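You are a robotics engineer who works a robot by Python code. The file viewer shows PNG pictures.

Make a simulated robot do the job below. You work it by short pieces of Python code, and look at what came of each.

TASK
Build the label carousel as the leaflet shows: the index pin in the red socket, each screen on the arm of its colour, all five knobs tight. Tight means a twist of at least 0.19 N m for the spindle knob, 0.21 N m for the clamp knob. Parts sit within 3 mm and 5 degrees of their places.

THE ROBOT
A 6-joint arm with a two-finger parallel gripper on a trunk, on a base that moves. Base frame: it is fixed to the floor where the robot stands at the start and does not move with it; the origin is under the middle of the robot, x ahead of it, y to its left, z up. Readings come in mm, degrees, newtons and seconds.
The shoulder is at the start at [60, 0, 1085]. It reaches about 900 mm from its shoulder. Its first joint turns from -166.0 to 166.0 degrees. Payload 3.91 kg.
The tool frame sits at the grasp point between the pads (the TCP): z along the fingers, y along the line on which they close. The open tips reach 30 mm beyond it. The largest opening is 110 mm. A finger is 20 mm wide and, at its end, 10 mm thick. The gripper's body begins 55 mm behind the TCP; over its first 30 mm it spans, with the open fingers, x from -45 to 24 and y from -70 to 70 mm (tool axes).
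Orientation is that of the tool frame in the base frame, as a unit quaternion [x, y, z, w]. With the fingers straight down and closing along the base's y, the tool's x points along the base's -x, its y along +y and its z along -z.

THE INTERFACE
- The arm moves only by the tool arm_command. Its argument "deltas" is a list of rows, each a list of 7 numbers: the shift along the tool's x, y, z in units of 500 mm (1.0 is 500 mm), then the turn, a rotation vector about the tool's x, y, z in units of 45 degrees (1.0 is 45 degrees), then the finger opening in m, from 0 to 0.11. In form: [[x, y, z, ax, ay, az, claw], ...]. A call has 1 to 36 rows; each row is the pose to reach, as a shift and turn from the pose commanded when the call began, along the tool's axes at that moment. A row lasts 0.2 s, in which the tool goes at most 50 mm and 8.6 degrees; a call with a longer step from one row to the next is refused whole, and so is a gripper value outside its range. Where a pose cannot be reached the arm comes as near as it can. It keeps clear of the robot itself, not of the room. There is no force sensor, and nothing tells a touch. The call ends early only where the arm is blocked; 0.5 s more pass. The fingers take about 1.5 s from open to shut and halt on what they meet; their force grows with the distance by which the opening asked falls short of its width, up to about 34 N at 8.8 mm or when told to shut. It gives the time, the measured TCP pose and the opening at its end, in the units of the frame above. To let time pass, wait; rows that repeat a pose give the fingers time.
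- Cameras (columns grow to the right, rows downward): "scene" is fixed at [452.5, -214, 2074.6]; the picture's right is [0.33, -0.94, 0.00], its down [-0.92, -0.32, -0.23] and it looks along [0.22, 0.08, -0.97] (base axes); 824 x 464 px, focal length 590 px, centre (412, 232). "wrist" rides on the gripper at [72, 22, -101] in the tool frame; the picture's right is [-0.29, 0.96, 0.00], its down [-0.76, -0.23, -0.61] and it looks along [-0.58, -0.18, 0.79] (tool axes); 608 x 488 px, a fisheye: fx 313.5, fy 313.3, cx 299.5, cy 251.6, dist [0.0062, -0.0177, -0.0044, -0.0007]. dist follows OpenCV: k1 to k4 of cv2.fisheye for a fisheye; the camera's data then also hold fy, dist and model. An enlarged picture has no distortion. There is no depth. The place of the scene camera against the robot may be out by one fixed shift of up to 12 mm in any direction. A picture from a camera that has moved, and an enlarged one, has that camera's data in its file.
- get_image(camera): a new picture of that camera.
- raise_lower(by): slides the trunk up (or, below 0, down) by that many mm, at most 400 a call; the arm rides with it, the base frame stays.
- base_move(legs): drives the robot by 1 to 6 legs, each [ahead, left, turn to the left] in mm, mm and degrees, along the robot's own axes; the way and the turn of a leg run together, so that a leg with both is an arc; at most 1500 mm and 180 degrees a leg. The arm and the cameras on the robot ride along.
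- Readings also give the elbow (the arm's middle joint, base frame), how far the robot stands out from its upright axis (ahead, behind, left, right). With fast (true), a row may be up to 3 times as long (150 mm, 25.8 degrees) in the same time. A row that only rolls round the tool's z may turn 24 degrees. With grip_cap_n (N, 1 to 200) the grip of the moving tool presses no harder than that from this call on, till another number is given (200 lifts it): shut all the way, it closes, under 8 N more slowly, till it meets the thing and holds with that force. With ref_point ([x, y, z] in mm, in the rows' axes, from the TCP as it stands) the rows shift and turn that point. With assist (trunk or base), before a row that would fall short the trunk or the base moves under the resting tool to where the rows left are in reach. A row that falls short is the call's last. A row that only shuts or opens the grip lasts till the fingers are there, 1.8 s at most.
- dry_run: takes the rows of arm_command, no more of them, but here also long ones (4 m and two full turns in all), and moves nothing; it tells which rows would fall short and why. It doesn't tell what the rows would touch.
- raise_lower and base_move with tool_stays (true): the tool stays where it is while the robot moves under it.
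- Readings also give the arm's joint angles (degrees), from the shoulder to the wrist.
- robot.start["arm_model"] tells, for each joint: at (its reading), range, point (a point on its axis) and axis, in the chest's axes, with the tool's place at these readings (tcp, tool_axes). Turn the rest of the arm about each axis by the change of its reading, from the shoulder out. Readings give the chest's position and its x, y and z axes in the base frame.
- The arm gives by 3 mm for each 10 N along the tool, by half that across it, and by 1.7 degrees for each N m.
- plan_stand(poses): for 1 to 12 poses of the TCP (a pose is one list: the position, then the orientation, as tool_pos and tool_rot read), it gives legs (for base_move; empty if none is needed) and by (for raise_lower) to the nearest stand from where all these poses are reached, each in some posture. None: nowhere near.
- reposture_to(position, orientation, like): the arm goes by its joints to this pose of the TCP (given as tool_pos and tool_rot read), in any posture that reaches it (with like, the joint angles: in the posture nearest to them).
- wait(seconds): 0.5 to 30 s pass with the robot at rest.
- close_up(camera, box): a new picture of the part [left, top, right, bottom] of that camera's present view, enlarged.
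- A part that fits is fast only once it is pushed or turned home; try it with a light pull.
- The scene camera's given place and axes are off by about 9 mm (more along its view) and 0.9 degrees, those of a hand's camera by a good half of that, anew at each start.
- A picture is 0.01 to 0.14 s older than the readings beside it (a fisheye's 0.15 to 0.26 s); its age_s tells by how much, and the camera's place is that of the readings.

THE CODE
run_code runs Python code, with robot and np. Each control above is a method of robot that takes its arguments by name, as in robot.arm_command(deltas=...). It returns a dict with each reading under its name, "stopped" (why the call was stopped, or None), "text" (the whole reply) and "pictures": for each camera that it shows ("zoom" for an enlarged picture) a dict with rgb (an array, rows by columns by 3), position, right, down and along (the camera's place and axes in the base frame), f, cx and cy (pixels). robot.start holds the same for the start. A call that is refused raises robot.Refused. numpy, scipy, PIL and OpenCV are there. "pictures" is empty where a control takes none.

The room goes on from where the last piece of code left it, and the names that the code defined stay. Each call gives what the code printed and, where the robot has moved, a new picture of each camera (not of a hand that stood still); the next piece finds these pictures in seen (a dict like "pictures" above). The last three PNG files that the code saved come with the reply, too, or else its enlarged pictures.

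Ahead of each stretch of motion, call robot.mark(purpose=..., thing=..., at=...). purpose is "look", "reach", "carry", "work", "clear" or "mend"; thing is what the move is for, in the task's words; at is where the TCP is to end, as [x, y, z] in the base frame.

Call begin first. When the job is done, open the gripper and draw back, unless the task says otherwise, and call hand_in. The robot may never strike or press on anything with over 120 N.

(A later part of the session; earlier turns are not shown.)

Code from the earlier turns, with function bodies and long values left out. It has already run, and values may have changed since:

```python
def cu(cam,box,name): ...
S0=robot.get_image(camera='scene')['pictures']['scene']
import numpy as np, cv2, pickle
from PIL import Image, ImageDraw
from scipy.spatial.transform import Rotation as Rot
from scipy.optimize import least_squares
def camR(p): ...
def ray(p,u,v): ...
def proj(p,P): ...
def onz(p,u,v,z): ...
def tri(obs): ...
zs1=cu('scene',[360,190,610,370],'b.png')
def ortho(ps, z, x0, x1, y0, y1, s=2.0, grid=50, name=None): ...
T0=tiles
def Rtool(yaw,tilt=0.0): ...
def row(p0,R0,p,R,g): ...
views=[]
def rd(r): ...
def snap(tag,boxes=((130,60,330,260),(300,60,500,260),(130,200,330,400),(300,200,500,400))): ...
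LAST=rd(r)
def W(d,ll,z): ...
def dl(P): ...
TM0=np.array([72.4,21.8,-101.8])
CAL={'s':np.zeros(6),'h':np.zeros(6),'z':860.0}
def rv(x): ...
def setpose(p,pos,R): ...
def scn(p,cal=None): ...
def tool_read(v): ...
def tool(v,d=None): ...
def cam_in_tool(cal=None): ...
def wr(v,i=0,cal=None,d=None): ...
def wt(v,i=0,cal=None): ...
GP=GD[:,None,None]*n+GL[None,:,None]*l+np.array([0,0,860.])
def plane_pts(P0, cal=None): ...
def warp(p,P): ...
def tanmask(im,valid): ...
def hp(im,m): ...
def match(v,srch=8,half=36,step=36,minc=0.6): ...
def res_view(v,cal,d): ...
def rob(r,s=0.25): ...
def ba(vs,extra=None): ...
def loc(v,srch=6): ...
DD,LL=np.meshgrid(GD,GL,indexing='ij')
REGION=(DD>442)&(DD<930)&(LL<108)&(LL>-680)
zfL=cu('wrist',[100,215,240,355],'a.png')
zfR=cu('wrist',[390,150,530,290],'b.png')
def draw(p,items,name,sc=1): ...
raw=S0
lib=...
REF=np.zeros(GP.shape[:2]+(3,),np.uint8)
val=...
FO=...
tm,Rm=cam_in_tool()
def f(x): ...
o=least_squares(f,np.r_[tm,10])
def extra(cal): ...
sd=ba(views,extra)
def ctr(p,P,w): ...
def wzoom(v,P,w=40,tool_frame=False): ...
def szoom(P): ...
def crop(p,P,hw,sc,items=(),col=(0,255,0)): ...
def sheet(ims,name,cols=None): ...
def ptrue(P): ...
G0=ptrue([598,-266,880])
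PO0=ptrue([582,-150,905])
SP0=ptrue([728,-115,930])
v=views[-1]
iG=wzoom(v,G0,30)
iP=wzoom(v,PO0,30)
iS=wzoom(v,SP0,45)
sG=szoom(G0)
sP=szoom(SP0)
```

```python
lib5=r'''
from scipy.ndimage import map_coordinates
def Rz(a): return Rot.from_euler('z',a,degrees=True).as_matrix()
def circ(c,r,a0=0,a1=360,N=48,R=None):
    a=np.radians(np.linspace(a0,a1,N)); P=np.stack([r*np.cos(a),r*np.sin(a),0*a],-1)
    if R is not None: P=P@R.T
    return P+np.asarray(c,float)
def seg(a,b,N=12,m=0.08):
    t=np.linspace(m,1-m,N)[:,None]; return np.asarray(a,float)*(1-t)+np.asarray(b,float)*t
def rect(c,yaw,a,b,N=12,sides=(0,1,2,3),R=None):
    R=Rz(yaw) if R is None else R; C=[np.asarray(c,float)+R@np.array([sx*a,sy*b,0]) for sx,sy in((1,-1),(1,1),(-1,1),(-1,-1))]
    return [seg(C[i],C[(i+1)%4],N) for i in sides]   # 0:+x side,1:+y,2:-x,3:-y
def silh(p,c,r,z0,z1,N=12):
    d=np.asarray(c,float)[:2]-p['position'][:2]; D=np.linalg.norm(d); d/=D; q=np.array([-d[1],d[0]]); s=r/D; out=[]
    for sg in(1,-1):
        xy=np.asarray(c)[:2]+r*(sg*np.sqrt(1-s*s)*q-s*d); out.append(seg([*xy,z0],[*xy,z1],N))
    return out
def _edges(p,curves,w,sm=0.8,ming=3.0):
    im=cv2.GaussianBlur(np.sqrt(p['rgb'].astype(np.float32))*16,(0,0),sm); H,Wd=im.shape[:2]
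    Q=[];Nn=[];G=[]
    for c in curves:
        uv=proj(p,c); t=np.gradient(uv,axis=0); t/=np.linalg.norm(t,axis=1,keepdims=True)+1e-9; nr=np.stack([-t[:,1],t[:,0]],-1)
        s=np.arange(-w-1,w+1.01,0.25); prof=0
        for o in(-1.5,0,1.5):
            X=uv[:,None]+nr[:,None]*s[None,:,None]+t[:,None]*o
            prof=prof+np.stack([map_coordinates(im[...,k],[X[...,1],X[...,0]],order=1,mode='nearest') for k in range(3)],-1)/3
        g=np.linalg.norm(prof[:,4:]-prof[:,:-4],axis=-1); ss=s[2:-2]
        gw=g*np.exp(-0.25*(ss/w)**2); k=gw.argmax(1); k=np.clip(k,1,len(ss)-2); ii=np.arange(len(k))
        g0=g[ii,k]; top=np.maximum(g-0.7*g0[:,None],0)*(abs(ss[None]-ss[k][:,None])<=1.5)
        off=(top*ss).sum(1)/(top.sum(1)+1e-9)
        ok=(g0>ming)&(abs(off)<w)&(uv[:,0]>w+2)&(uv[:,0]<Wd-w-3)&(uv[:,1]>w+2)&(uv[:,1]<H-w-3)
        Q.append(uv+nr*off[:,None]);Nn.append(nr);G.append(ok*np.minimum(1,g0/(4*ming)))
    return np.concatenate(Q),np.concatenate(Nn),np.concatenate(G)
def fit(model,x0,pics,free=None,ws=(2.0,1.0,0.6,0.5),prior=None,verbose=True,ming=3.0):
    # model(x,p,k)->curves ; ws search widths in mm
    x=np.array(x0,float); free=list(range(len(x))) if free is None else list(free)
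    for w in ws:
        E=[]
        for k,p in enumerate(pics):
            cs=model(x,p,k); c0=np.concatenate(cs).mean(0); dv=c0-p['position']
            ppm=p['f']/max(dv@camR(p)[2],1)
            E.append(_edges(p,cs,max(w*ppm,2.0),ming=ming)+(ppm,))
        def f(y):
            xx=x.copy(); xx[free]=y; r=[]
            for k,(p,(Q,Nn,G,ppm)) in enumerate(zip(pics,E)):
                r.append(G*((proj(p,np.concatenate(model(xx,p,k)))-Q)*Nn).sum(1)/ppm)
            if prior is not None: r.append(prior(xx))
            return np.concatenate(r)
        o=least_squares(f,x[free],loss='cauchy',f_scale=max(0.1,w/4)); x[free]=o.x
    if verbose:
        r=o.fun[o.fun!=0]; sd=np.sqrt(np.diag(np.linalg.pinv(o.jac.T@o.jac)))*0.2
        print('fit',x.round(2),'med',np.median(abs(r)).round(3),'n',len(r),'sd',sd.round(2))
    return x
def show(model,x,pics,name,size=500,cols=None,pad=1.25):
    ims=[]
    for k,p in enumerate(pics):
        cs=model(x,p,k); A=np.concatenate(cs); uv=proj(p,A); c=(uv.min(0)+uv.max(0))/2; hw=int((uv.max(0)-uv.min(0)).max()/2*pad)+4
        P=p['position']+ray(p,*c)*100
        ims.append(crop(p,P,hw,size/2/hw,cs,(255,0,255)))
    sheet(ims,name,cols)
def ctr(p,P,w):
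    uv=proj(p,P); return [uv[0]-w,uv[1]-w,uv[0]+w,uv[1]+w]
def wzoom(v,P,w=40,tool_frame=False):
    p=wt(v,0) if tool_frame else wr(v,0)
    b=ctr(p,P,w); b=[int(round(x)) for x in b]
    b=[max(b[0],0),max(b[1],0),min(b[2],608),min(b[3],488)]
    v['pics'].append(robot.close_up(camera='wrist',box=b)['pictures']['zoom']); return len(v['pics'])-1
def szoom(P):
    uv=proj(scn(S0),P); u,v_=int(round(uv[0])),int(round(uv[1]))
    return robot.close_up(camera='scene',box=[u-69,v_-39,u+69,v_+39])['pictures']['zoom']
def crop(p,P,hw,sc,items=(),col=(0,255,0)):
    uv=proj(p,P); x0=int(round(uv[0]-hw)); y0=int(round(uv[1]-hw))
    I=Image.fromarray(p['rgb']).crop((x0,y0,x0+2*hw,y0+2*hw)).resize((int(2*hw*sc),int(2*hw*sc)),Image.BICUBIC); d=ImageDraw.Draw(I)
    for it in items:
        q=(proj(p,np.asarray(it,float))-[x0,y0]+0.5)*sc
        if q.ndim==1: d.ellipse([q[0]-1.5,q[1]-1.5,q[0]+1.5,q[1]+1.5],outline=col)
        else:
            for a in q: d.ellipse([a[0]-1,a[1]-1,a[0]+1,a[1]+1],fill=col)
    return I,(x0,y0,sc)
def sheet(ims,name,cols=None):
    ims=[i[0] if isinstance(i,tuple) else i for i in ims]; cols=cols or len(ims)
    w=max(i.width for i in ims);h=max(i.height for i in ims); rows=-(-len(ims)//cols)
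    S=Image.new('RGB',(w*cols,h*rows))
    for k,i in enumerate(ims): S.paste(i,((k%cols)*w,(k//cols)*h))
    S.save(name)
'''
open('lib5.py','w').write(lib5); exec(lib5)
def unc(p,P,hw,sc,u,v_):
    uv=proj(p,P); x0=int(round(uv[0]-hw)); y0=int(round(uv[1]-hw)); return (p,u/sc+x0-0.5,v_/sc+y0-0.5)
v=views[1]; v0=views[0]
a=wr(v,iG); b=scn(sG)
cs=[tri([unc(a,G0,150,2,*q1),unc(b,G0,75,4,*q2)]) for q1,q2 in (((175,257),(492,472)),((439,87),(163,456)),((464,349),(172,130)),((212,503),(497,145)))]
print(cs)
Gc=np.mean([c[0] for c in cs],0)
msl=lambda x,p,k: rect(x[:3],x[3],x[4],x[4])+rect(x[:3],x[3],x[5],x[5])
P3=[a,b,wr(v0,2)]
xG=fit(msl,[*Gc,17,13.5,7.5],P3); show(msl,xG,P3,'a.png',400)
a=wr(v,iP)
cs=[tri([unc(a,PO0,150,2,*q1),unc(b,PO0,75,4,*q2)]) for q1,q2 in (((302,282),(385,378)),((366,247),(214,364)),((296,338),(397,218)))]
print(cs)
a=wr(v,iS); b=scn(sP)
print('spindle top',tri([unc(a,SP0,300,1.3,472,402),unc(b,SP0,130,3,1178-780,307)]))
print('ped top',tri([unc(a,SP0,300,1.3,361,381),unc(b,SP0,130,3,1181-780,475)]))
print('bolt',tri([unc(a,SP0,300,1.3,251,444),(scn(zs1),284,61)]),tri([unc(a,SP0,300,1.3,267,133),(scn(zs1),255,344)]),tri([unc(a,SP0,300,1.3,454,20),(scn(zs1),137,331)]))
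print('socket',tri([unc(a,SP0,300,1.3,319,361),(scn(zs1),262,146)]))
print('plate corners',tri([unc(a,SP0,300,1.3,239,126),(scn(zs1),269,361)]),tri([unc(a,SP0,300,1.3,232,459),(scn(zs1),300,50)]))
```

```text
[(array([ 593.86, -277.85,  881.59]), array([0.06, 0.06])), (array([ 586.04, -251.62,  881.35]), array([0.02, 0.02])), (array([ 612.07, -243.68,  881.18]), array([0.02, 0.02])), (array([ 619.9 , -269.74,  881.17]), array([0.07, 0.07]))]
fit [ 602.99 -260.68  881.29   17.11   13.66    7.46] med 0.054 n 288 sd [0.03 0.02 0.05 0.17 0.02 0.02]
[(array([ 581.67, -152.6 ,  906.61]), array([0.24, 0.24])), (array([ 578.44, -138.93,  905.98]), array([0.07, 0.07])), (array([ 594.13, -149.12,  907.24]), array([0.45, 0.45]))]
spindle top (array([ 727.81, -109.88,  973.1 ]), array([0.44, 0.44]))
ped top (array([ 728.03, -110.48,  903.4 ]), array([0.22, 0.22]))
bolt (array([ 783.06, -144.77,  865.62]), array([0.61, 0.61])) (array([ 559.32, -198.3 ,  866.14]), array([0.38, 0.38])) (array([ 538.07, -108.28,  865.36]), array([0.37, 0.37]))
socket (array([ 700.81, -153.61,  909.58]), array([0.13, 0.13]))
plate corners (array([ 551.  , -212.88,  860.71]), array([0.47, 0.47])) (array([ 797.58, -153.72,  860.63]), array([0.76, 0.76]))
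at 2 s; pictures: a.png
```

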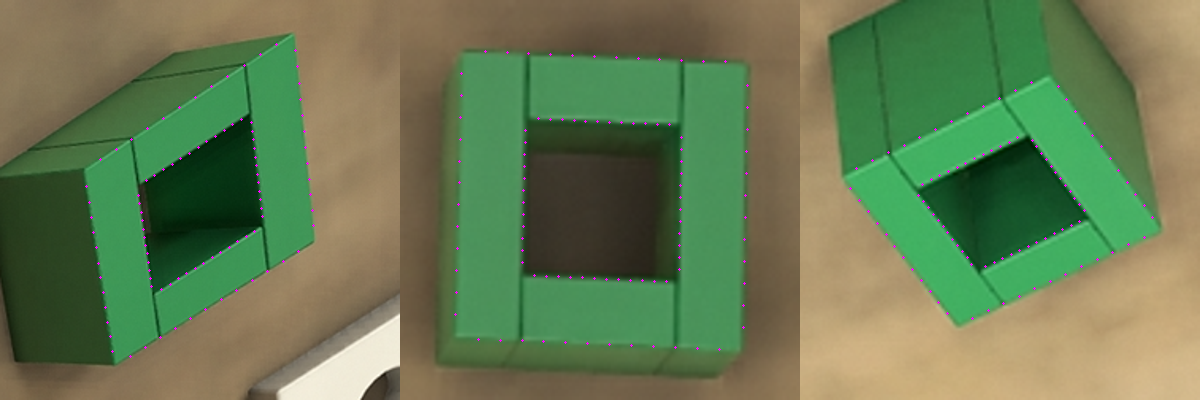

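```python
lib6=r'''
from scipy.spatial.transform import Slerp
def plan(start,wps,vmax=44.,wmax=7.5,acc=16.,blend=40.,vend=None):
    # start,wps: (pos,R,gap[,speed limit on the leg to it]); returns poses one per row
    pts=[start]+list(wps); P=[];Q=[];G=[];V=[]
    for a,b in zip(pts[:-1],pts[1:]):
        ang=np.degrees(np.linalg.norm(Rot.from_matrix(a[1].T@b[1]).as_rotvec()))
        L=max(np.linalg.norm(np.asarray(b[0])-a[0]),ang*vmax/wmax,0.5); N=max(int(np.ceil(L/0.5)),1); t=np.arange(1,N+1)/N
        P.append(np.asarray(a[0])+t[:,None]*(np.asarray(b[0])-a[0])); G.append(a[2]+t*(b[2]-a[2]))
        Q.append(Slerp([0,1],Rot.from_matrix([a[1],b[1]]))(t).as_quat()); V.append(np.full(N,b[3] if len(b)>3 else vmax))
    P=np.vstack([[start[0]]]+P); G=np.r_[start[2],np.concatenate(G)]; Q=np.vstack([Rot.from_matrix(start[1]).as_quat()]+Q); V=np.r_[vmax,np.concatenate(V)]
    for i in range(1,len(Q)):
        if Q[i]@Q[i-1]<0: Q[i]=-Q[i]
    A=np.c_[P,Q,G]; M=len(A); C=np.vstack([np.zeros(8),np.cumsum(A,0)]); i=np.arange(M)
    h=np.minimum(np.minimum(i,M-1-i)//2,int(blend)); A=(C[i+h+1]-C[i-h])/(2*h+1)[:,None]
    A[:,3:7]/=np.linalg.norm(A[:,3:7],axis=1,keepdims=True); Rs=Rot.from_quat(A[:,3:7])
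    ds=np.maximum(np.linalg.norm(np.diff(A[:,:3],axis=0),axis=1),np.degrees((Rs[:-1].inv()*Rs[1:]).magnitude())*vmax/wmax)+1e-6
    v=V.copy(); v[0]=min(v[0],4); v[-1]=min(v[-1],vend or 3)
    for k in range(1,M): v[k]=min(v[k],np.sqrt(v[k-1]**2+2*acc*ds[k-1]))
    for k in range(M-2,-1,-1): v[k]=min(v[k],np.sqrt(v[k+1]**2+2*acc*ds[k]))
    T=np.r_[0,np.cumsum(2*ds/(v[:-1]+v[1:]))]; K=max(int(np.ceil(T[-1]-0.05)),1); tt=np.arange(1,K+1)*T[-1]/K
    B=np.stack([np.interp(tt,T,A[:,j]) for j in range(8)],-1)
    out=[(b[:3],Rot.from_quat(b[3:7]).as_matrix(),b[7]) for b in B]; out[-1]=(np.asarray(pts[-1][0],float),pts[-1][1],pts[-1][2])
    return out
def send(poses,dry=False,**kw):
    global CMD,LAST
    if dry:
        return robot.dry_run(deltas=[row(CMD[0],CMD[1],*q) for q in poses[:: max(1,-(-len(poses)//34))]+[poses[-1]]])['text']
    for k in range(0,len(poses),36):
        ch=poses[k:k+36]
        r=robot.arm_command(deltas=[row(CMD[0],CMD[1],*q) for q in ch],**kw); LAST=rd(r); CMD=ch[-1]
        LOG.append((CMD,LAST))
        if r['stopped']: print('STOPPED',r['text']); return r
    Rm_=Rot.from_quat(r['tool_rot']).as_matrix()
    print('rows',len(poses),'t',r['clock'],'pos',r['tool_pos'],'err',(np.array(r['tool_pos'])-CMD[0]).round(1),'rot err',Rot.from_matrix(Rm_@CMD[1].T).as_rotvec(degrees=True).round(2),'gap',r['finger_gap'],'J',r['joint angles'])
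    ex=[x for x in r['text'].split('\n') if x.split(':')[0] not in('clock','tool_pos','tool_rot','finger_gap','joint angles','elbow','trunk travel left (down, up)','robot x, y, heading','stands out','chest position','chest axes')]
    if ex: print(ex)
    return r
def go(*wps,dry=False,cap=None,**kw):
    ps=plan(CMD,wps,**kw)
    return send(ps,dry,**({'grip_cap_n':cap} if cap else {}))
def grip(g,cap=None):
    return send([(CMD[0],CMD[1],g)],**({'grip_cap_n':cap} if cap else {}))
def mark(p,t,at): robot.mark(purpose=p,thing=t,at=[round(float(x),1) for x in at])
UP=np.array([0,0,1.])
def snap(tag,boxes=((150,20,350,220),(300,20,500,220),(200,150,420,370),(40,100,240,300))):
    pics=[robot.get_image(camera='wrist')['pictures']['wrist']]
    for b in boxes: pics.append(robot.close_up(camera='wrist',box=list(b))['pictures']['zoom'])
    v={'tag':tag,'rd':dict(LAST),'pics':pics,'cmd':CMD}; views.append(v); return v
def verr(v):
    t,R=tool(v); return np.r_[t-v['cmd'][0],Rot.from_matrix(R@v['cmd'][1].T).as_rotvec(degrees=True)]
'''
open('lib6.py','w').write(lib6); exec(lib6)
LOG=[]
t,R=tool(views[1]); CMD=(t,tool_read(views[1])[1],110.)
tgt=np.array([xG[0],xG[1],945.])
mark('reach','green sleeve',[xG[0],xG[1],893])
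r=go((tgt+[0,-15,60],Rtool(17.1),55),(tgt,Rtool(17.1),46))
v=snap('above sleeve'); print(loc(v,8)); 
Image.fromarray(v['pics'][3]['rgb']).save('a.png')
```

```text
rows 11 t 5.6 pos [604.5, -262.1, 944.6] err [ 1.5 -1.4 -0.4] rot err [-0.03  0.23 -0.19] gap 46.5 J [1.2, 21.2, 0.0, 121.6, -0.1, 37.4, -18.0]
["joints allow a turn about the tool's z of: [190.0, -150.0]"]
(301, np.float64(0.11174507293880254), array([-2.3 , -0.61,  3.69, -0.03, -0.09,  0.05]))
at 6 s; pictures: scene, wrist, a.png
```

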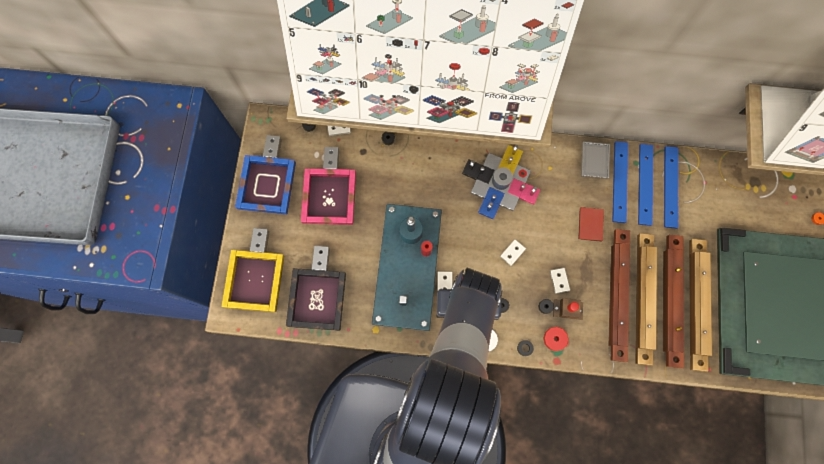

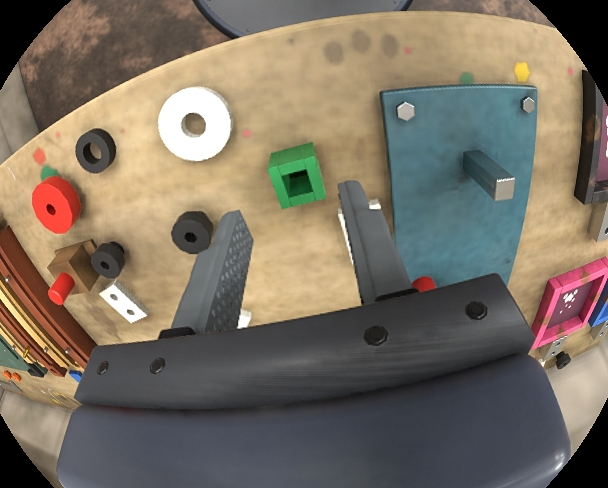

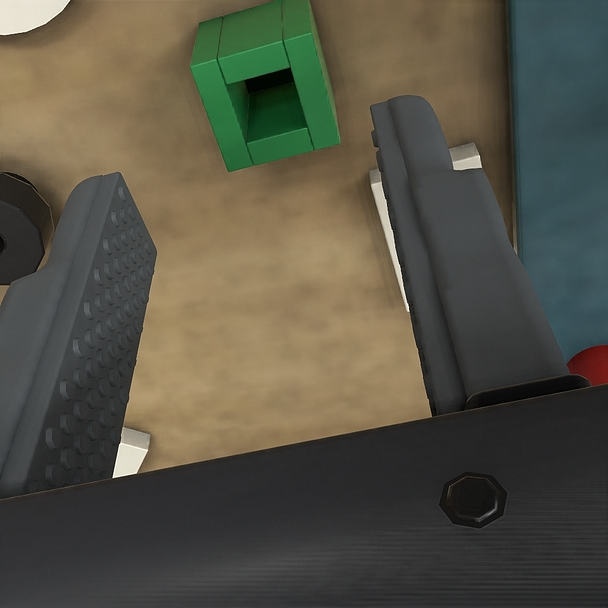

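```python
sd=ba(views,extra); print([match(v,3) for v in views]); sd=ba(views,extra); print(CAL,sd,[v['d'] for v in views],[np.median(abs(res_view(v,CAL,v['d']))) for v in views])
v=views[2]; print(verr(v))
G0=np.array([603,-261,CAL['z']+27]); i2=wzoom(v,G0,55)
P3=[wr(views[1],iG),scn(sG),wr(v0,2),wr(v,i2)]
xG=fit(msl,[*G0,17,13.5,7.5],P3,ws=(4,3,2,1,.6,.5)); show(msl,xG,P3,'a.png',350)
iP2=wzoom(v,[586,-143,890],55)
Image.fromarray(v['pics'][iP2]['rgb']).save('b.png')
```

```text
[386, 1433, 298]
{'s': array([ -4.53,   2.92, -12.5 ,   0.19,  -0.53,   0.3 ]), 'h': array([-0.47,  2.44,  4.86,  0.16, -0.18, -0.73]), 'z': np.float64(851.2904419980954)} [0.98 0.91 1.92 0.04 0.04 0.11 0.29 0.26 0.44 0.03 0.03 0.11 0.93] [array([ 0.71,  0.53, -0.48, -0.06, -0.06,  0.  ]), array([ 0.36, -0.46, -1.18,  0.1 ,  0.1 , -0.03]), array([-1.03, -0.09,  1.73, -0.03, -0.06,  0.03])] [np.float64(0.1649414642448761), np.float64(0.13035838501673425), np.float64(0.11308207156469052)]
[ 0.12 -1.19  1.37 -0.1   0.19 -0.1 ]
fit [ 604.69 -260.12  878.49   17.06   13.74    7.5 ] med 0.072 n 383 sd [0.04 0.02 0.05 0.16 0.02 0.02]
at 6 s; pictures: a.png, b.png
```

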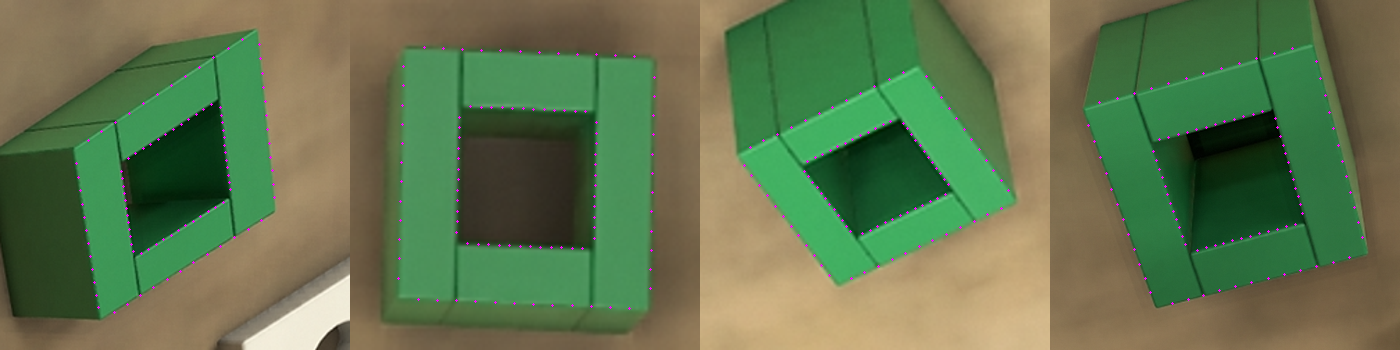

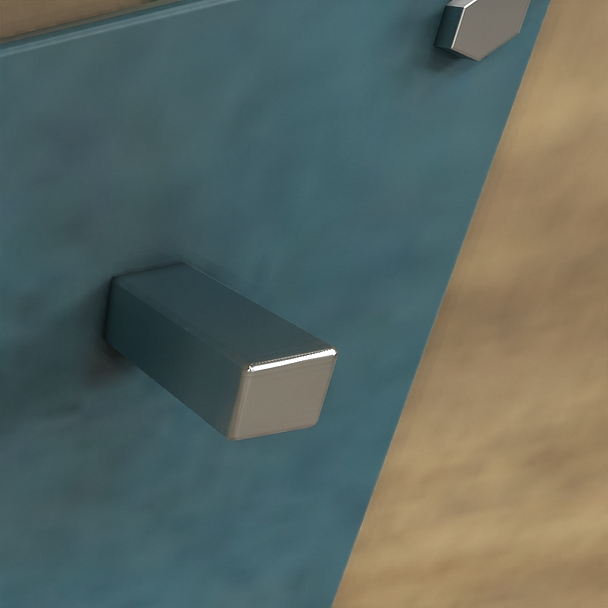

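```python
def test(kf,ks=0):
    sv=[v['obs'].copy() for v in views]; sc=pickle.loads(pickle.dumps(CAL)); sdv=[v['d'].copy() for v in views]
    for v in views:
        d=v['obs'][:,3:6]*[1+kf,1+kf,1]; v['obs'][:,3:6]=d/np.linalg.norm(d,axis=1,keepdims=True)
    ba(views,extra)
    c=sum((0.7*rob(res_view(v,CAL,v['d']))**2).sum() for v in views)
    print(kf,round(c,1),round(CAL['z'],1),CAL['h'][3:],[v['d'] for v in views])
    for v,o,d in zip(views,sv,sdv): v['obs']=o; v['d']=d
    CAL.update(sc)
for kf in (-0.01,-0.005,0,0.005,0.01): test(kf)
for v in views: print(v['rd']['tool_pos'],v['pics'][0]['position']-tool_read(v)[1]@TM0,v['rd']['chest position'])
AM=robot.start['arm_model']
def fk(J,chest=None,axes=None,links=False):
    R=np.eye(3); t=np.zeros(3); pts=[]
    for q,q0,pt,ax in zip(J,AM['at'],AM['point'],AM['axis']):
        pt=np.array(pt); ax=np.array(ax); pts.append(R@pt+t)
        if not ax.any(): continue
        Rj=rv(ax/np.linalg.norm(ax)*(q-q0)); t=R@(pt-Rj@pt)+t; R=R@Rj
    P=R@np.array(AM['tcp'])+t; Rt=R@np.array(AM['tool_axes']).T
    if chest is not None:
        A=np.array(axes).T; P=A@P+chest; Rt=A@Rt; pts=[A@q+chest for q in pts]
    return (P,Rt,pts) if links else (P,Rt)
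for v in views:
    r_=v['rd']; P,Rt=fk(r_['joint angles'],np.array(r_['chest position']),r_['chest axes']); print(P,tool(v)[0])
```

```text
-0.01 2113.6 850.1 [ 0.08 -0.58 -0.79] [array([-0.1 , -0.06,  0.09, -0.  , -0.01,  0.09]), array([-0.5 ,  0.33, -1.73,  0.14,  0.01, -0.1 ]), array([ 0.71, -0.2 ,  1.73, -0.12, -0.06,  0.02])]
-0.005 1966.0 850.6 [ 0.12 -0.37 -0.76] [array([ 0.3 ,  0.22, -0.14, -0.03, -0.03,  0.05]), array([-0.06, -0.09, -1.5 ,  0.12,  0.06, -0.07]), array([-0.17, -0.11,  1.72, -0.08, -0.06,  0.02])]
0 1916.4 851.3 [ 0.16 -0.18 -0.73] [array([ 0.71,  0.53, -0.48, -0.06, -0.06,  0.  ]), array([ 0.36, -0.46, -1.18,  0.1 ,  0.1 , -0.03]), array([-1.03, -0.09,  1.73, -0.03, -0.06,  0.03])]
0.005 2002.7 852.0 [ 0.21  0.01 -0.7 ] [array([ 1.17,  0.8 , -0.87, -0.09, -0.08, -0.05]), array([ 0.75, -0.78, -0.85,  0.09,  0.15,  0.01]), array([-1.91, -0.09,  1.78,  0.02, -0.06,  0.04])]
0.01 2165.6 852.8 [ 0.25  0.19 -0.68] [array([ 1.67,  1.05, -1.18, -0.12, -0.1 , -0.09]), array([ 1.12, -1.11, -0.61,  0.07,  0.2 ,  0.04]), array([-2.83, -0.05,  1.84,  0.07, -0.08,  0.05])]
[362.5, -253.9, 1158.0] [ 361.4 -254.5 1158.9] [0.5, -1.3, 1084.6]
[624.5, -508.7, 1158.9] [ 624.49 -508.78 1159.5 ] [261.9, -257.3, 1084.9]
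[604.5, -262.1, 944.6] [ 603.78 -261.45  944.68] [262.3, -257.1, 1084.9]
[ 361.22 -254.73 1157.86] [ 362.66 -253.67 1157.96]
[ 623.81 -509.83 1158.91] [ 624.85 -509.2  1158.02]
[ 604.03 -262.06  944.54] [ 603.1  -261.86  946.37]
at 6 s; pictures: none, as the robot has not moved
```

```python
SIG=np.array([1.,1.,1.,.08,.08,.08]); sd=ba(views,extra); print(CAL)
ZT=CAL['z']
lib7=r'''
def boxsil(p,c,yaw,a,b,z0,z1,N=14):
    C=np.array([np.asarray(c)[:2]+(Rz(yaw)@[sx*a,sy*b,0])[:2] for sx,sy in((1,-1),(1,1),(-1,1),(-1,-1))])
    d=C-p['position'][:2]; m=d.mean(0); an=np.arctan2(m[0]*d[:,1]-m[1]*d[:,0],d@m)
    return [seg([*C[i],z0],[*C[i],z1],N) for i in (an.argmin(),an.argmax())]
def facing(p,c,yaw,a,b):
    q=Rz(yaw).T@(p['position']-np.asarray(c,float)); return [i for i,t in enumerate((q[0]>a,q[1]>b,q[0]<-a,q[1]<-b)) if t]
def away(p,c,yaw,a,b): return [i for i in range(4) if i not in facing(p,c,yaw,a,b)]
ERR=np.zeros(6)
def seterr(v):
    global ERR; ERR=verr(v); print('ERR',ERR)
def cor(P,R,*a): return (np.asarray(P,float)-ERR[:3],rv(-ERR[3:])@R)+tuple(a)
def look(tag,srch=5,**kw):
    v=snap(tag,**kw); print('loc',loc(v,srch)); seterr(v); return v
'''
open('lib7.py','w').write(lib7); exec(lib7)
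v=views[2]
def mpost(x,p,k):
    c=[x[0],x[1],x[2]]; cs=rect(c,x[3],x[4]-0.1,x[4]-0.1,sides=away(p,c,x[3],x[4],x[4]))
    if p['position'][2]<1900: cs+=boxsil(p,c,x[3],x[4]-0.2,x[4]-0.2,x[2]-22,x[2]-1)
    return cs
sPl=[szoom([560,-150,860]),szoom([670,-135,860]),szoom([770,-110,860])]
def mplate(x,p,k):
    c=x[:3]; return rect(c,x[3],x[4],x[5],N=60,sides=away(p,c,x[3],x[4],x[5]))
PP=[scn(s) for s in sPl]+[wr(views[1],iS),wr(v,2),wr(v0,2)]
xPl=fit(mplate,[664,-126,ZT+7,12.8,127,58],PP,ws=(4,3,2,1,.6)); show(mplate,xPl,PP[3:5],'b.png',600,pad=1.0)
PPo=[wr(v,iP2),wr(views[1],iP),scn(sG)]
xP=fit(mpost,[588,-143,ZT+52,xPl[3],7],PPo,free=[0,1,2,4],ws=(3,2,1,.6,.4)); show(mpost,xP,PPo,'a.png',400)
xG=fit(msl,xG,[wr(v,i2),scn(sG)],free=[0,1,2,3])
print(Rz(xPl[3]).T@(xP[:3]-xPl[:3]))
```

```text
{'s': array([ -4.31,   2.61, -15.61,   0.18,  -0.53,   0.28]), 'h': array([-0.48,  2.46,  4.86,  0.17, -0.18, -0.71]), 'z': np.float64(852.5369085916684)}
Traceback (most recent call last):
  File "code24", line 29, in <module>
    xPl=fit(mplate,[664,-126,ZT+7,12.8,127,58],PP,ws=(4,3,2,1,.6)); show(mplate,xPl,PP[3:5],'b.png',600,pad=1.0)
ValueError: operands could not be broadcast together with shapes (240,2) (180,2)
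at 6 s; pictures: 088_zoom.png, 089_zoom.png, 090_zoom.png
```

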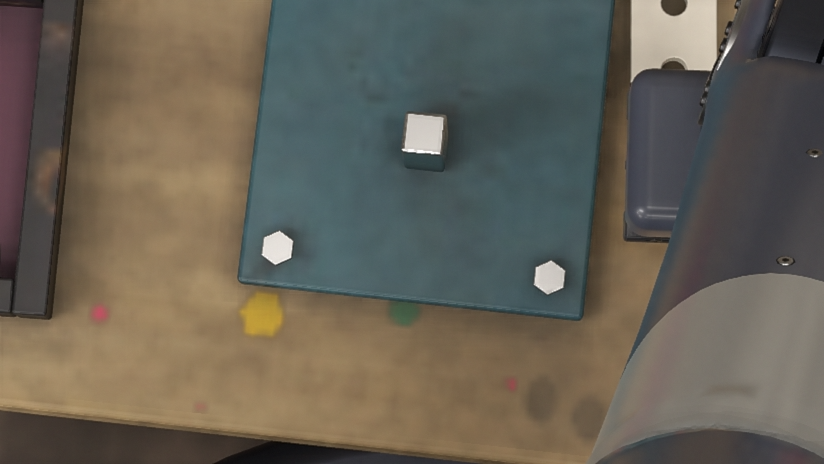

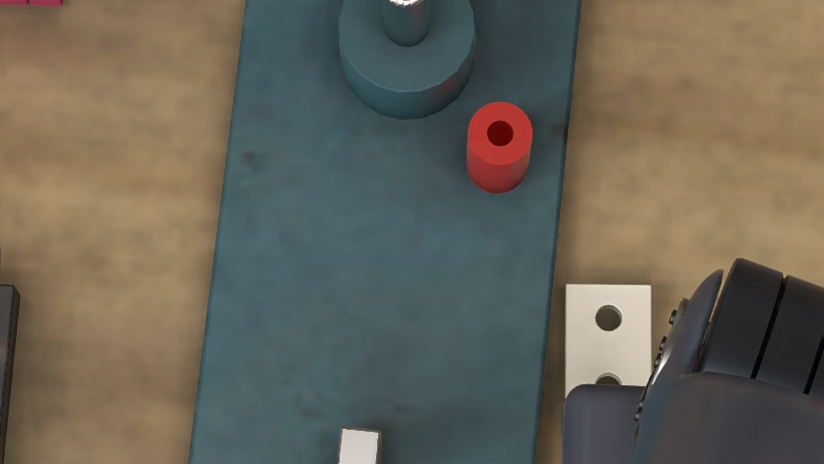

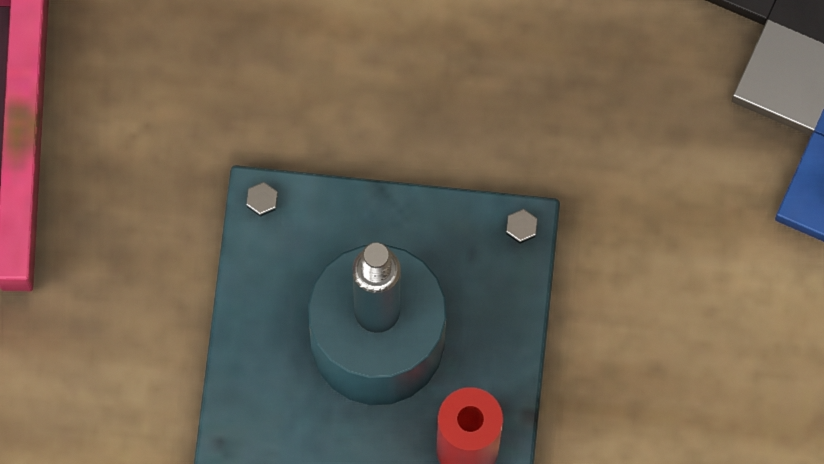

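```python
lib5=lib5.replace("    for w in ws:\n        E=[]","    global XF\n    for w in ws:\n        E=[]; XF=x.copy()").replace("def show(model,x,pics,name,size=500,cols=None,pad=1.25):\n    ims=[]","def show(model,x,pics,name,size=500,cols=None,pad=1.25):\n    global XF\n    ims=[]; XF=x.copy()")
open('lib5.py','w').write(lib5); exec(lib5)
def mpost(x,p,k):
    c=[x[0],x[1],x[2]]; cs=rect(c,x[3],x[4]-0.1,x[4]-0.1,sides=away(p,XF[:3],XF[3],XF[4],XF[4]))
    if p['position'][2]<1900: cs+=boxsil(p,c,x[3],x[4]-0.2,x[4]-0.2,x[2]-22,x[2]-1)
    return cs
def mplate(x,p,k):
    c=x[:3]; return rect(c,x[3],x[4],x[5],N=60,sides=away(p,XF[:3],XF[3],XF[4],XF[5]))
PP=[scn(s) for s in sPl]+[wr(views[1],iS),wr(v,2),wr(v0,2)]
xPl=fit(mplate,[664,-126,ZT+7,12.8,127,58],PP,ws=(4,3,2,1,.6)); show(mplate,xPl,PP[3:5],'b.png',600,pad=1.0)
PPo=[wr(v,iP2),wr(views[1],iP),scn(sG)]
xP=fit(mpost,[588,-143,ZT+52,xPl[3],7],PPo,free=[0,1,2,4],ws=(3,2,1,.6,.4)); show(mpost,xP,PPo,'a.png',400)
xG=fit(msl,xG,[wr(v,i2),scn(sG)],free=[0,1,2,3])
print(Rz(xPl[3]).T@(xP[:3]-xPl[:3]))
```

```text
fit [ 534.33 -156.13  858.92   13.23  259.43   58.98] med 0.056 n 396 sd [21.93  5.16  0.03  0.01 22.53  0.02]
Traceback (most recent call last):
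  File "code25", line 11, in <module>
    xPl=fit(mplate,[664,-126,ZT+7,12.8,127,58],PP,ws=(4,3,2,1,.6)); show(mplate,xPl,PP[3:5],'b.png',600,pad=1.0)
                                                                    ~~~~^^^^^^^^^^^^^^^^^^^^^^^^^^^^^^^^^^^^^^^^
PIL.Image.DecompressionBombError: Image size (10258363425424 pixels) exceeds limit of 178956970 pixels, could be decompression bomb DOS attack.
at 6 s; pictures: none, as the robot has not moved
```

```python
YAW=13.23
PPo=[wr(v,iP2),wr(views[1],iP),scn(sG)]
xP=fit(mpost,[588,-143,ZT+52,YAW,7],PPo,free=[0,1,2,4],ws=(3,2,1,.6,.4)); show(mpost,xP,PPo,'a.png',400)
xG=fit(msl,xG,[wr(v,i2),scn(sG)],free=[0,1,2,3])
print(Rz(YAW).T@(xP[:3]-xPl[:3]))
```

```text
fit [ 587.4  -144.24  905.9    13.23    6.68] med 0.041 n 126 sd [0.04 0.07 0.12 0.02]
fit [ 604.06 -260.33  880.13   16.94   13.74    7.5 ] med 0.058 n 192 sd [0.06 0.03 0.16 0.23]
[54.38 -0.57 46.99]
at 6 s; pictures: a.png
```

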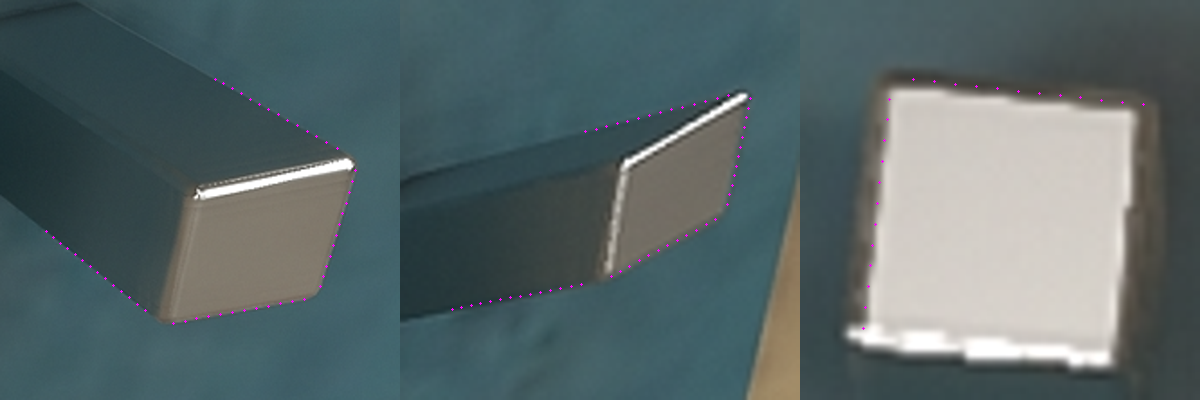

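```python
def mpost(x,p,k):
    c=[x[0],x[1],x[2]]
    if p['position'][2]>1900: return rect(c,x[3],x[5],x[5],sides=(0,1,3))
    return rect(c,x[3],x[4]-0.1,x[4]-0.1,sides=away(p,XF[:3],XF[3],XF[4],XF[4]))+boxsil(p,c,x[3],x[4]-0.2,x[4]-0.2,x[2]-22,x[2]-1)
xP=fit(mpost,[587.4,-144,905.9,YAW,7,6],PPo,free=[0,1,2,4,5],ws=(1,.6,.4)); show(mpost,xP,PPo,'a.png',400)
print(Rz(YAW).T@(xP[:3]-xPl[:3]))
seterr(v)
Pg=np.array([xG[0],xG[1],ZT+9+30]); Rg=Rtool(xG[3])
go(cor(Pg+[0,0,20],Rg,42),cor(Pg,Rg,40,20))
grip(0,cap=20)
v=look('sleeve gripped')
i=wzoom(v,xG[:3],70)
x=fit(msl,xG,[wr(v,i)],free=[0,1,2,3],ws=(2,1,.6,.4)); show(msl,x,[wr(v,i)],'b.png',600,pad=1.8)
t,R=tool(v); print('in tool',R.T@(x[:3]-t))
```

```text
fit [ 587.69 -143.59  905.06   13.23    6.72    5.98] med 0.076 n 138 sd [0.06 0.07 0.14 0.04 0.06]
[54.82 -0.01 46.15]
ERR [-0.11 -1.46  1.91 -0.1   0.18 -0.1 ]
rows 4 t 7.2 pos [605.2, -259.6, 888.8] err [ 1.  -0.7 -0.8] rot err [-0.08  0.07 -0.13] gap 39.8 J [0.8, 31.7, 0.0, 122.9, 0.1, 25.2, -17.6]
["joints allow a turn about the tool's z of: [190.0, -150.0]"]
rows 1 t 8.2 pos [604.8, -259.2, 889.0] err [ 0.6 -0.3 -0.6] rot err [-0.21  0.17 -0.13] gap 27.2 J [0.7, 31.7, 0.0, 122.9, -0.1, 25.3, -17.4]
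["joints allow a turn about the tool's z of: [190.0, -150.0]"]
loc (157, np.float64(0.09667940642647466), array([-1.52, -0.58,  3.76,  0.05, -0.05,  0.03]))
ERR [-0.22 -1.08  2.73 -0.16  0.07 -0.07]
fit [ 605.12 -259.8   878.88   17.03   13.74    7.5 ] med 0.026 n 85 sd [0.29 0.04 0.39 0.38]
in tool [-1.14 -0.18 13.48]
at 8 s; pictures: scene, wrist, a.png, b.png
```

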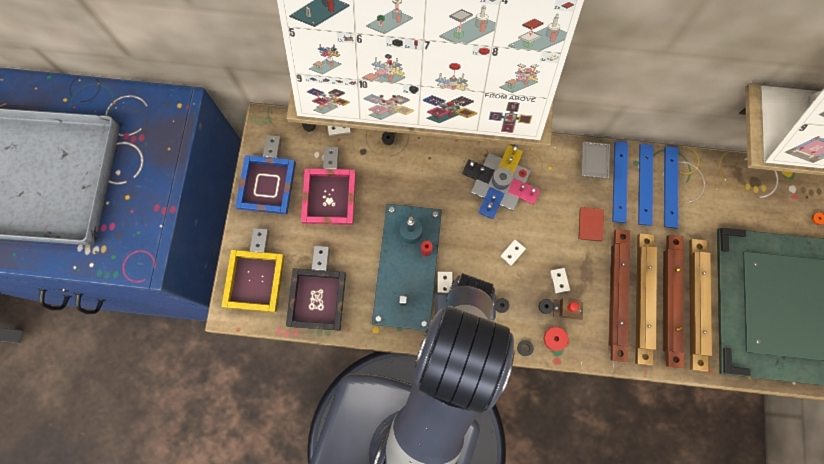

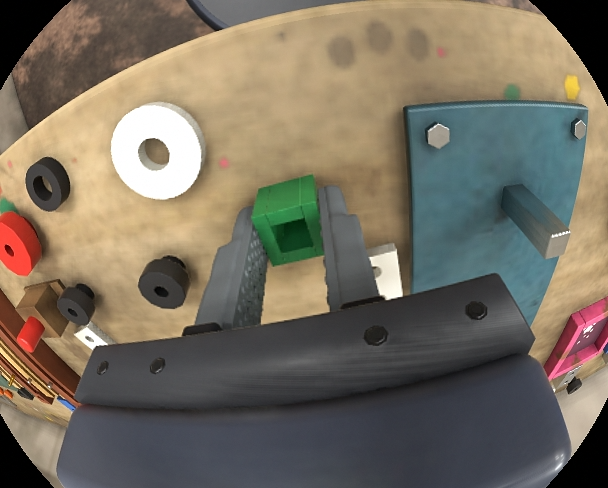

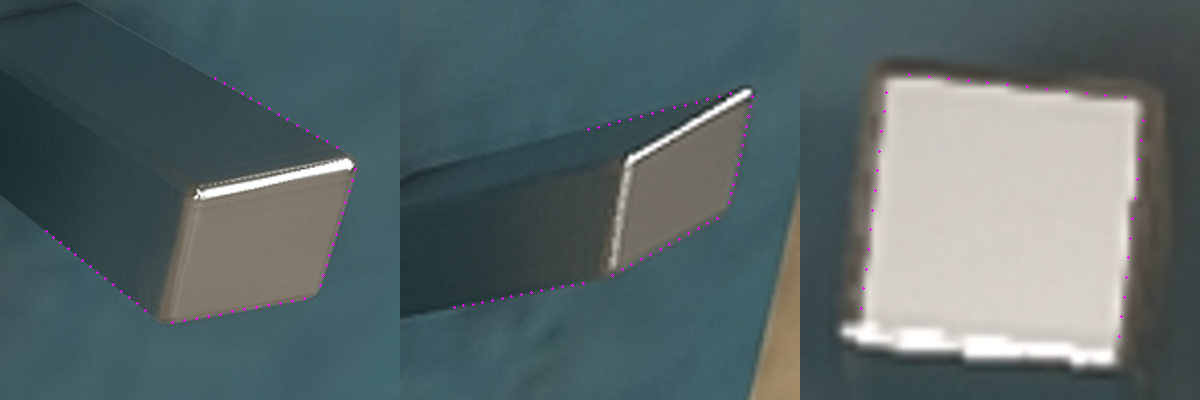

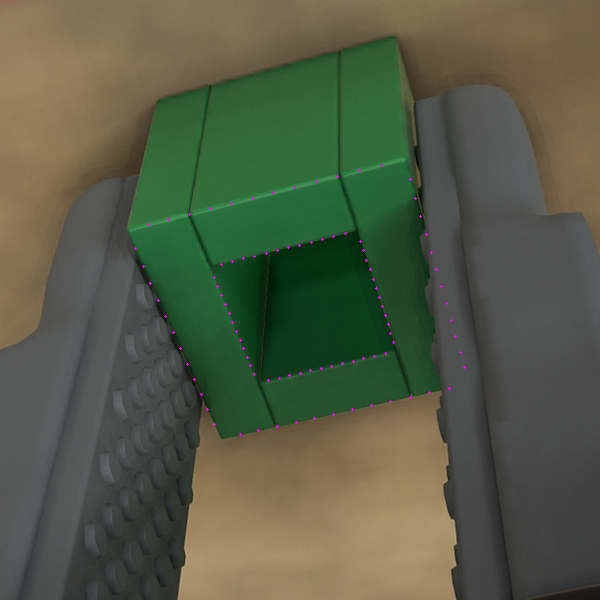

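```python
v2=views[2]; v3=views[3]
ims=[crop(wt(v2,3),[10,-24,30],25,8),crop(wt(v2,3),[-10,-24,30],25,8),crop(wt(v2,3),[10,24,30],25,8),crop(wt(v3,i),[10,14.4,30],25,8)]
ims+=[crop(setpose(z,*cam_in_tool()),P,25,8) for z,u,v_,P in FO]
sheet(ims,'a.png',4); offs=[q[1] for q in ims]; print(offs)
```

```text
[(90, 146, 8), (130, 230, 8), (345, 79, 8), (392, 83, 8), (378, 50, 8), (443, 154, 8), (27, 143, 8), (36, 262, 8)]
at 8 s; pictures: a.png
```

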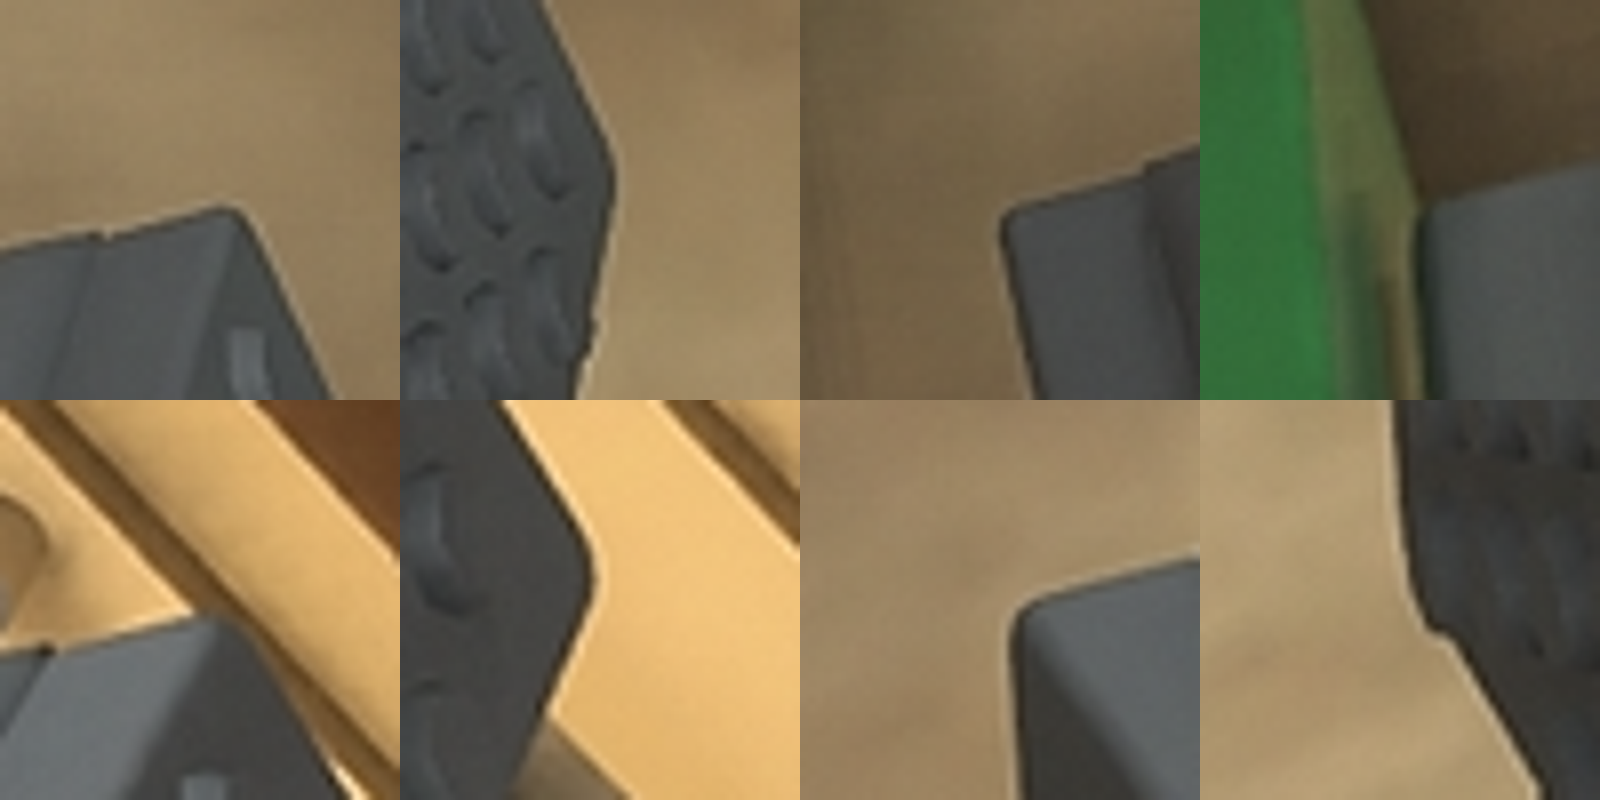

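```python
cl=[(238,202),(620-400,168),(997-800,213),(1408-1200,212),(228,608-400),(603-400,575-400),(1008-800,607-400),(1408-1200,603-400)]
pz=[v2['pics'][3]]*3+[v3['pics'][i]]+[q[0] for q in FO]
sg=[(1,-1,46.3),(-1,-1,46.3),(1,1,46.3),(1,1,27.2),(1,-1,109.8),(-1,-1,109.8),(1,1,109.8),(-1,1,109.8)]
FC=[(p,c[0]/8+o[0]-.5,c[1]/8+o[1]-.5,s) for p,c,o,s in zip(pz,cl,offs,sg)]
tm,Rm=cam_in_tool()
def ff(t,Rm,w,e): return np.concatenate([proj(setpose(z,t,Rm),[s[0]*w,s[1]*(s[2]/2+e),30])-[u,v_] for z,u,v_,s in FC])
o=least_squares(lambda x:ff(x[:3],Rm,x[3],x[4]),np.r_[tm,10,0.5]); print(o.x,o.fun)
o2=least_squares(lambda x:ff(x[:3],Rm@rv(x[5:]).T,x[3],x[4]),np.r_[tm,10,0.5,0,0,0]); print(o2.x,o2.fun)
fw,fe=o.x[3:5]
def extra(cal):
    tm,Rm=cam_in_tool(cal); return ff(tm,Rm,fw,fe)/3.
sd=ba(views,extra); print(CAL,sd,[v['d'] for v in views]); ZT=CAL['z']
P3=[wr(views[1],iG),scn(sG),wr(v0,2),wr(v2,i2)]
xG=fit(msl,xG,P3,ws=(2,1,.6,.5))
x=fit(msl,xG,[wr(v3,i)],free=[0,1,3,4,5],ws=(2,1,.6,.4))
PPo=[wr(v2,iP2),wr(views[1],iP),scn(sG)]
iP3=wzoom(v3,[587,-143,890],60); PPo.append(wr(v3,iP3))
xP=fit(mpost,xP,PPo,free=[0,1,2,4,5],ws=(1.5,1,.6,.4)); show(mpost,xP,PPo,'a.png',350)
t,R=tool(v3); print('in tool',R.T@(x[:3]-t)); seterr(v3)
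```

```text
[ 73.31  24.56 -99.78   9.88   0.9 ] [-0.36 -0.03 -0.01  1.97  0.17  0.03 -0.36  0.21 -0.1  -0.49  0.84  0.76  0.1   0.41 -0.16 -2.52]
[ 72.95  24.48 -99.92   9.88   0.88   0.03   0.17  -0.1 ] [-0.24 -0.37 -0.1   1.85  0.25  0.19 -0.28  0.33 -0.18 -1.28  0.47  0.3   0.29  1.   -0.12 -1.8 ]
{'s': array([ -5.25,   3.37, -10.37,   0.18,  -0.53,   0.21]), 'h': array([ 0.93,  2.84,  2.  ,  0.16, -0.19, -0.65]), 'z': np.float64(853.437828708952)} [1.04 0.98 2.44 0.04 0.04 0.14 0.32 0.27 0.51 0.04 0.04 0.14 1.03] [array([ 1.14,  0.71, -1.22, -0.07, -0.05, -0.01]), array([ 0.41, -0.73, -1.93,  0.1 ,  0.12, -0.03]), array([-0.61,  0.09,  0.99, -0.04, -0.05,  0.03]), array([-0.85, -0.12,  2.28,  0.03, -0.04,  0.02])]
fit [ 603.7  -260.06  880.63   16.96   13.74    7.5 ] med 0.073 n 383 sd [0.04 0.02 0.05 0.16 0.02 0.02]
fit [ 604.13 -259.44  880.63   16.89   13.63    7.49] med 0.035 n 85 sd [0.06 0.04 0.41 0.08 0.04]
fit [ 587.3  -142.83  906.17   13.23    6.74    6.  ] med 0.058 n 189 sd [0.04 0.07 0.07 0.02 0.07]
in tool [ 0.47  0.2  10.25]
ERR [ 0.45 -0.62  1.26 -0.17  0.08 -0.07]
at 8 s; pictures: a.png
```

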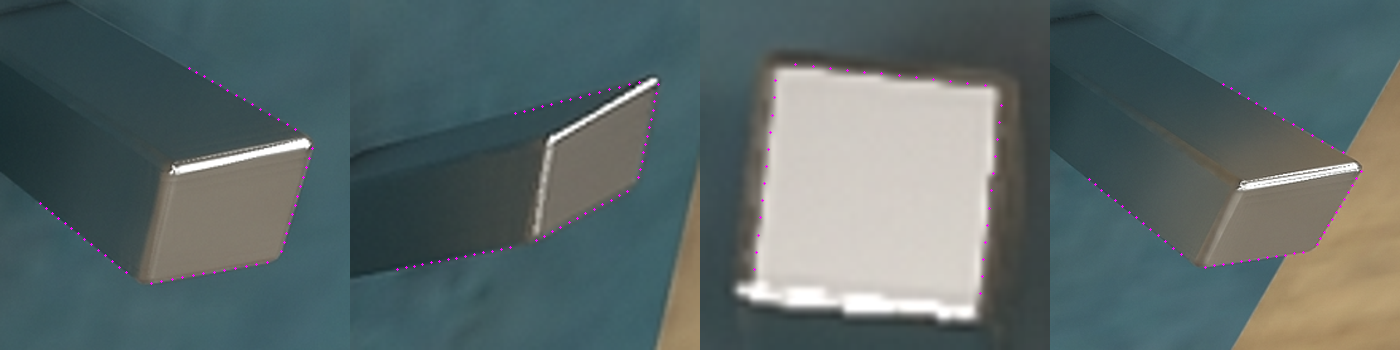

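```python
lib8=r'''
def hold(v,P,Ro):
    global HO; t,R=tool(v); HO=(R.T@(np.asarray(P,float)-t),R.T@Ro); print('held at',HO[0])
def place(P,Ro,g=0,*a):
    R=Ro@HO[1].T; return cor(np.asarray(P,float)-R@HO[0],R,g,*a)
def held(v):
    t,R=tool(v); Ro=R@HO[1]; return t+R@HO[0],Ro
def yaw_of(R): return np.degrees(np.arctan2(R[1,0],R[0,0]))
'''
open('lib8.py','w').write(lib8); exec(lib8)
hold(v3,x[:3],Rz(x[3])); xGh=x.copy(); HG=x[2]-ZT
Pt=np.array([xP[0],xP[1],xP[2]+HG+5])
w=place(Pt,Rz(YAW))
mark('carry','green sleeve',place(Pt-[0,0,50],Rz(YAW))[0])
go((np.r_[CMD[0][:2],w[0][2]+12],CMD[1],0),(w[0]+[0,0,12],w[1],0),w,blend=30)
v=look('sleeve over post')
P,Ro=held(v); i=wzoom(v,P-[0,0,25],80)
x=fit(msl,[*P,yaw_of(Ro),xGh[4],xGh[5]],[wr(v,i)],free=[0,1,3],ws=(1,.6,.4)); print(P,yaw_of(Ro),xP)
def mpl(x,p,k): return boxsil(p,x[:3],YAW,xP[4]-.2,xP[4]-.2,xP[2]-40,xP[2]-12)+rect([x[0],x[1],x[2]],YAW,xP[4],xP[4],sides=(2,))
y=fit(mpl,[xP[0],xP[1],859.7],[wr(v,i)],free=[0,1],ws=(1,.6,.4))
show(lambda x,p,k:msl(x,p,k)+mpl(y,p,k),x,[wr(v,i)],'a.png',700,pad=1.2)
```

```text
held at [ 0.47  0.2  10.25]
rows 7 t 10.1 pos [589.9, -142.9, 948.2] err [ 2.6 -0.6  0.8] rot err [ 0.12  0.32 -0.06] gap 27.2 J [-22.7, 21.4, 0.0, 120.3, 0.3, 38.3, 9.3]
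["joints allow a turn about the tool's z of: [160.0, -180.0]"]
loc (332, np.float64(0.11022359748474742), array([-1.18, -1.06,  0.52, -0.07,  0.12, -0.  ]))
ERR [ 1.2  -2.07  1.41 -0.05  0.31 -0.02]
fit [ 588.04 -144.22  938.51   13.22   13.63    7.49] med 0.048 n 84 sd [0.05 0.05 0.4 ]
[ 588.02 -144.25  938.51] 13.285354673047902 [ 587.3  -142.83  906.17   13.23    6.74    6.  ]
fit [ 587.86 -143.05  859.7 ] med 0.015 n 26 sd [0.23 0.08]
at 10 s; pictures: scene, wrist, a.png
```

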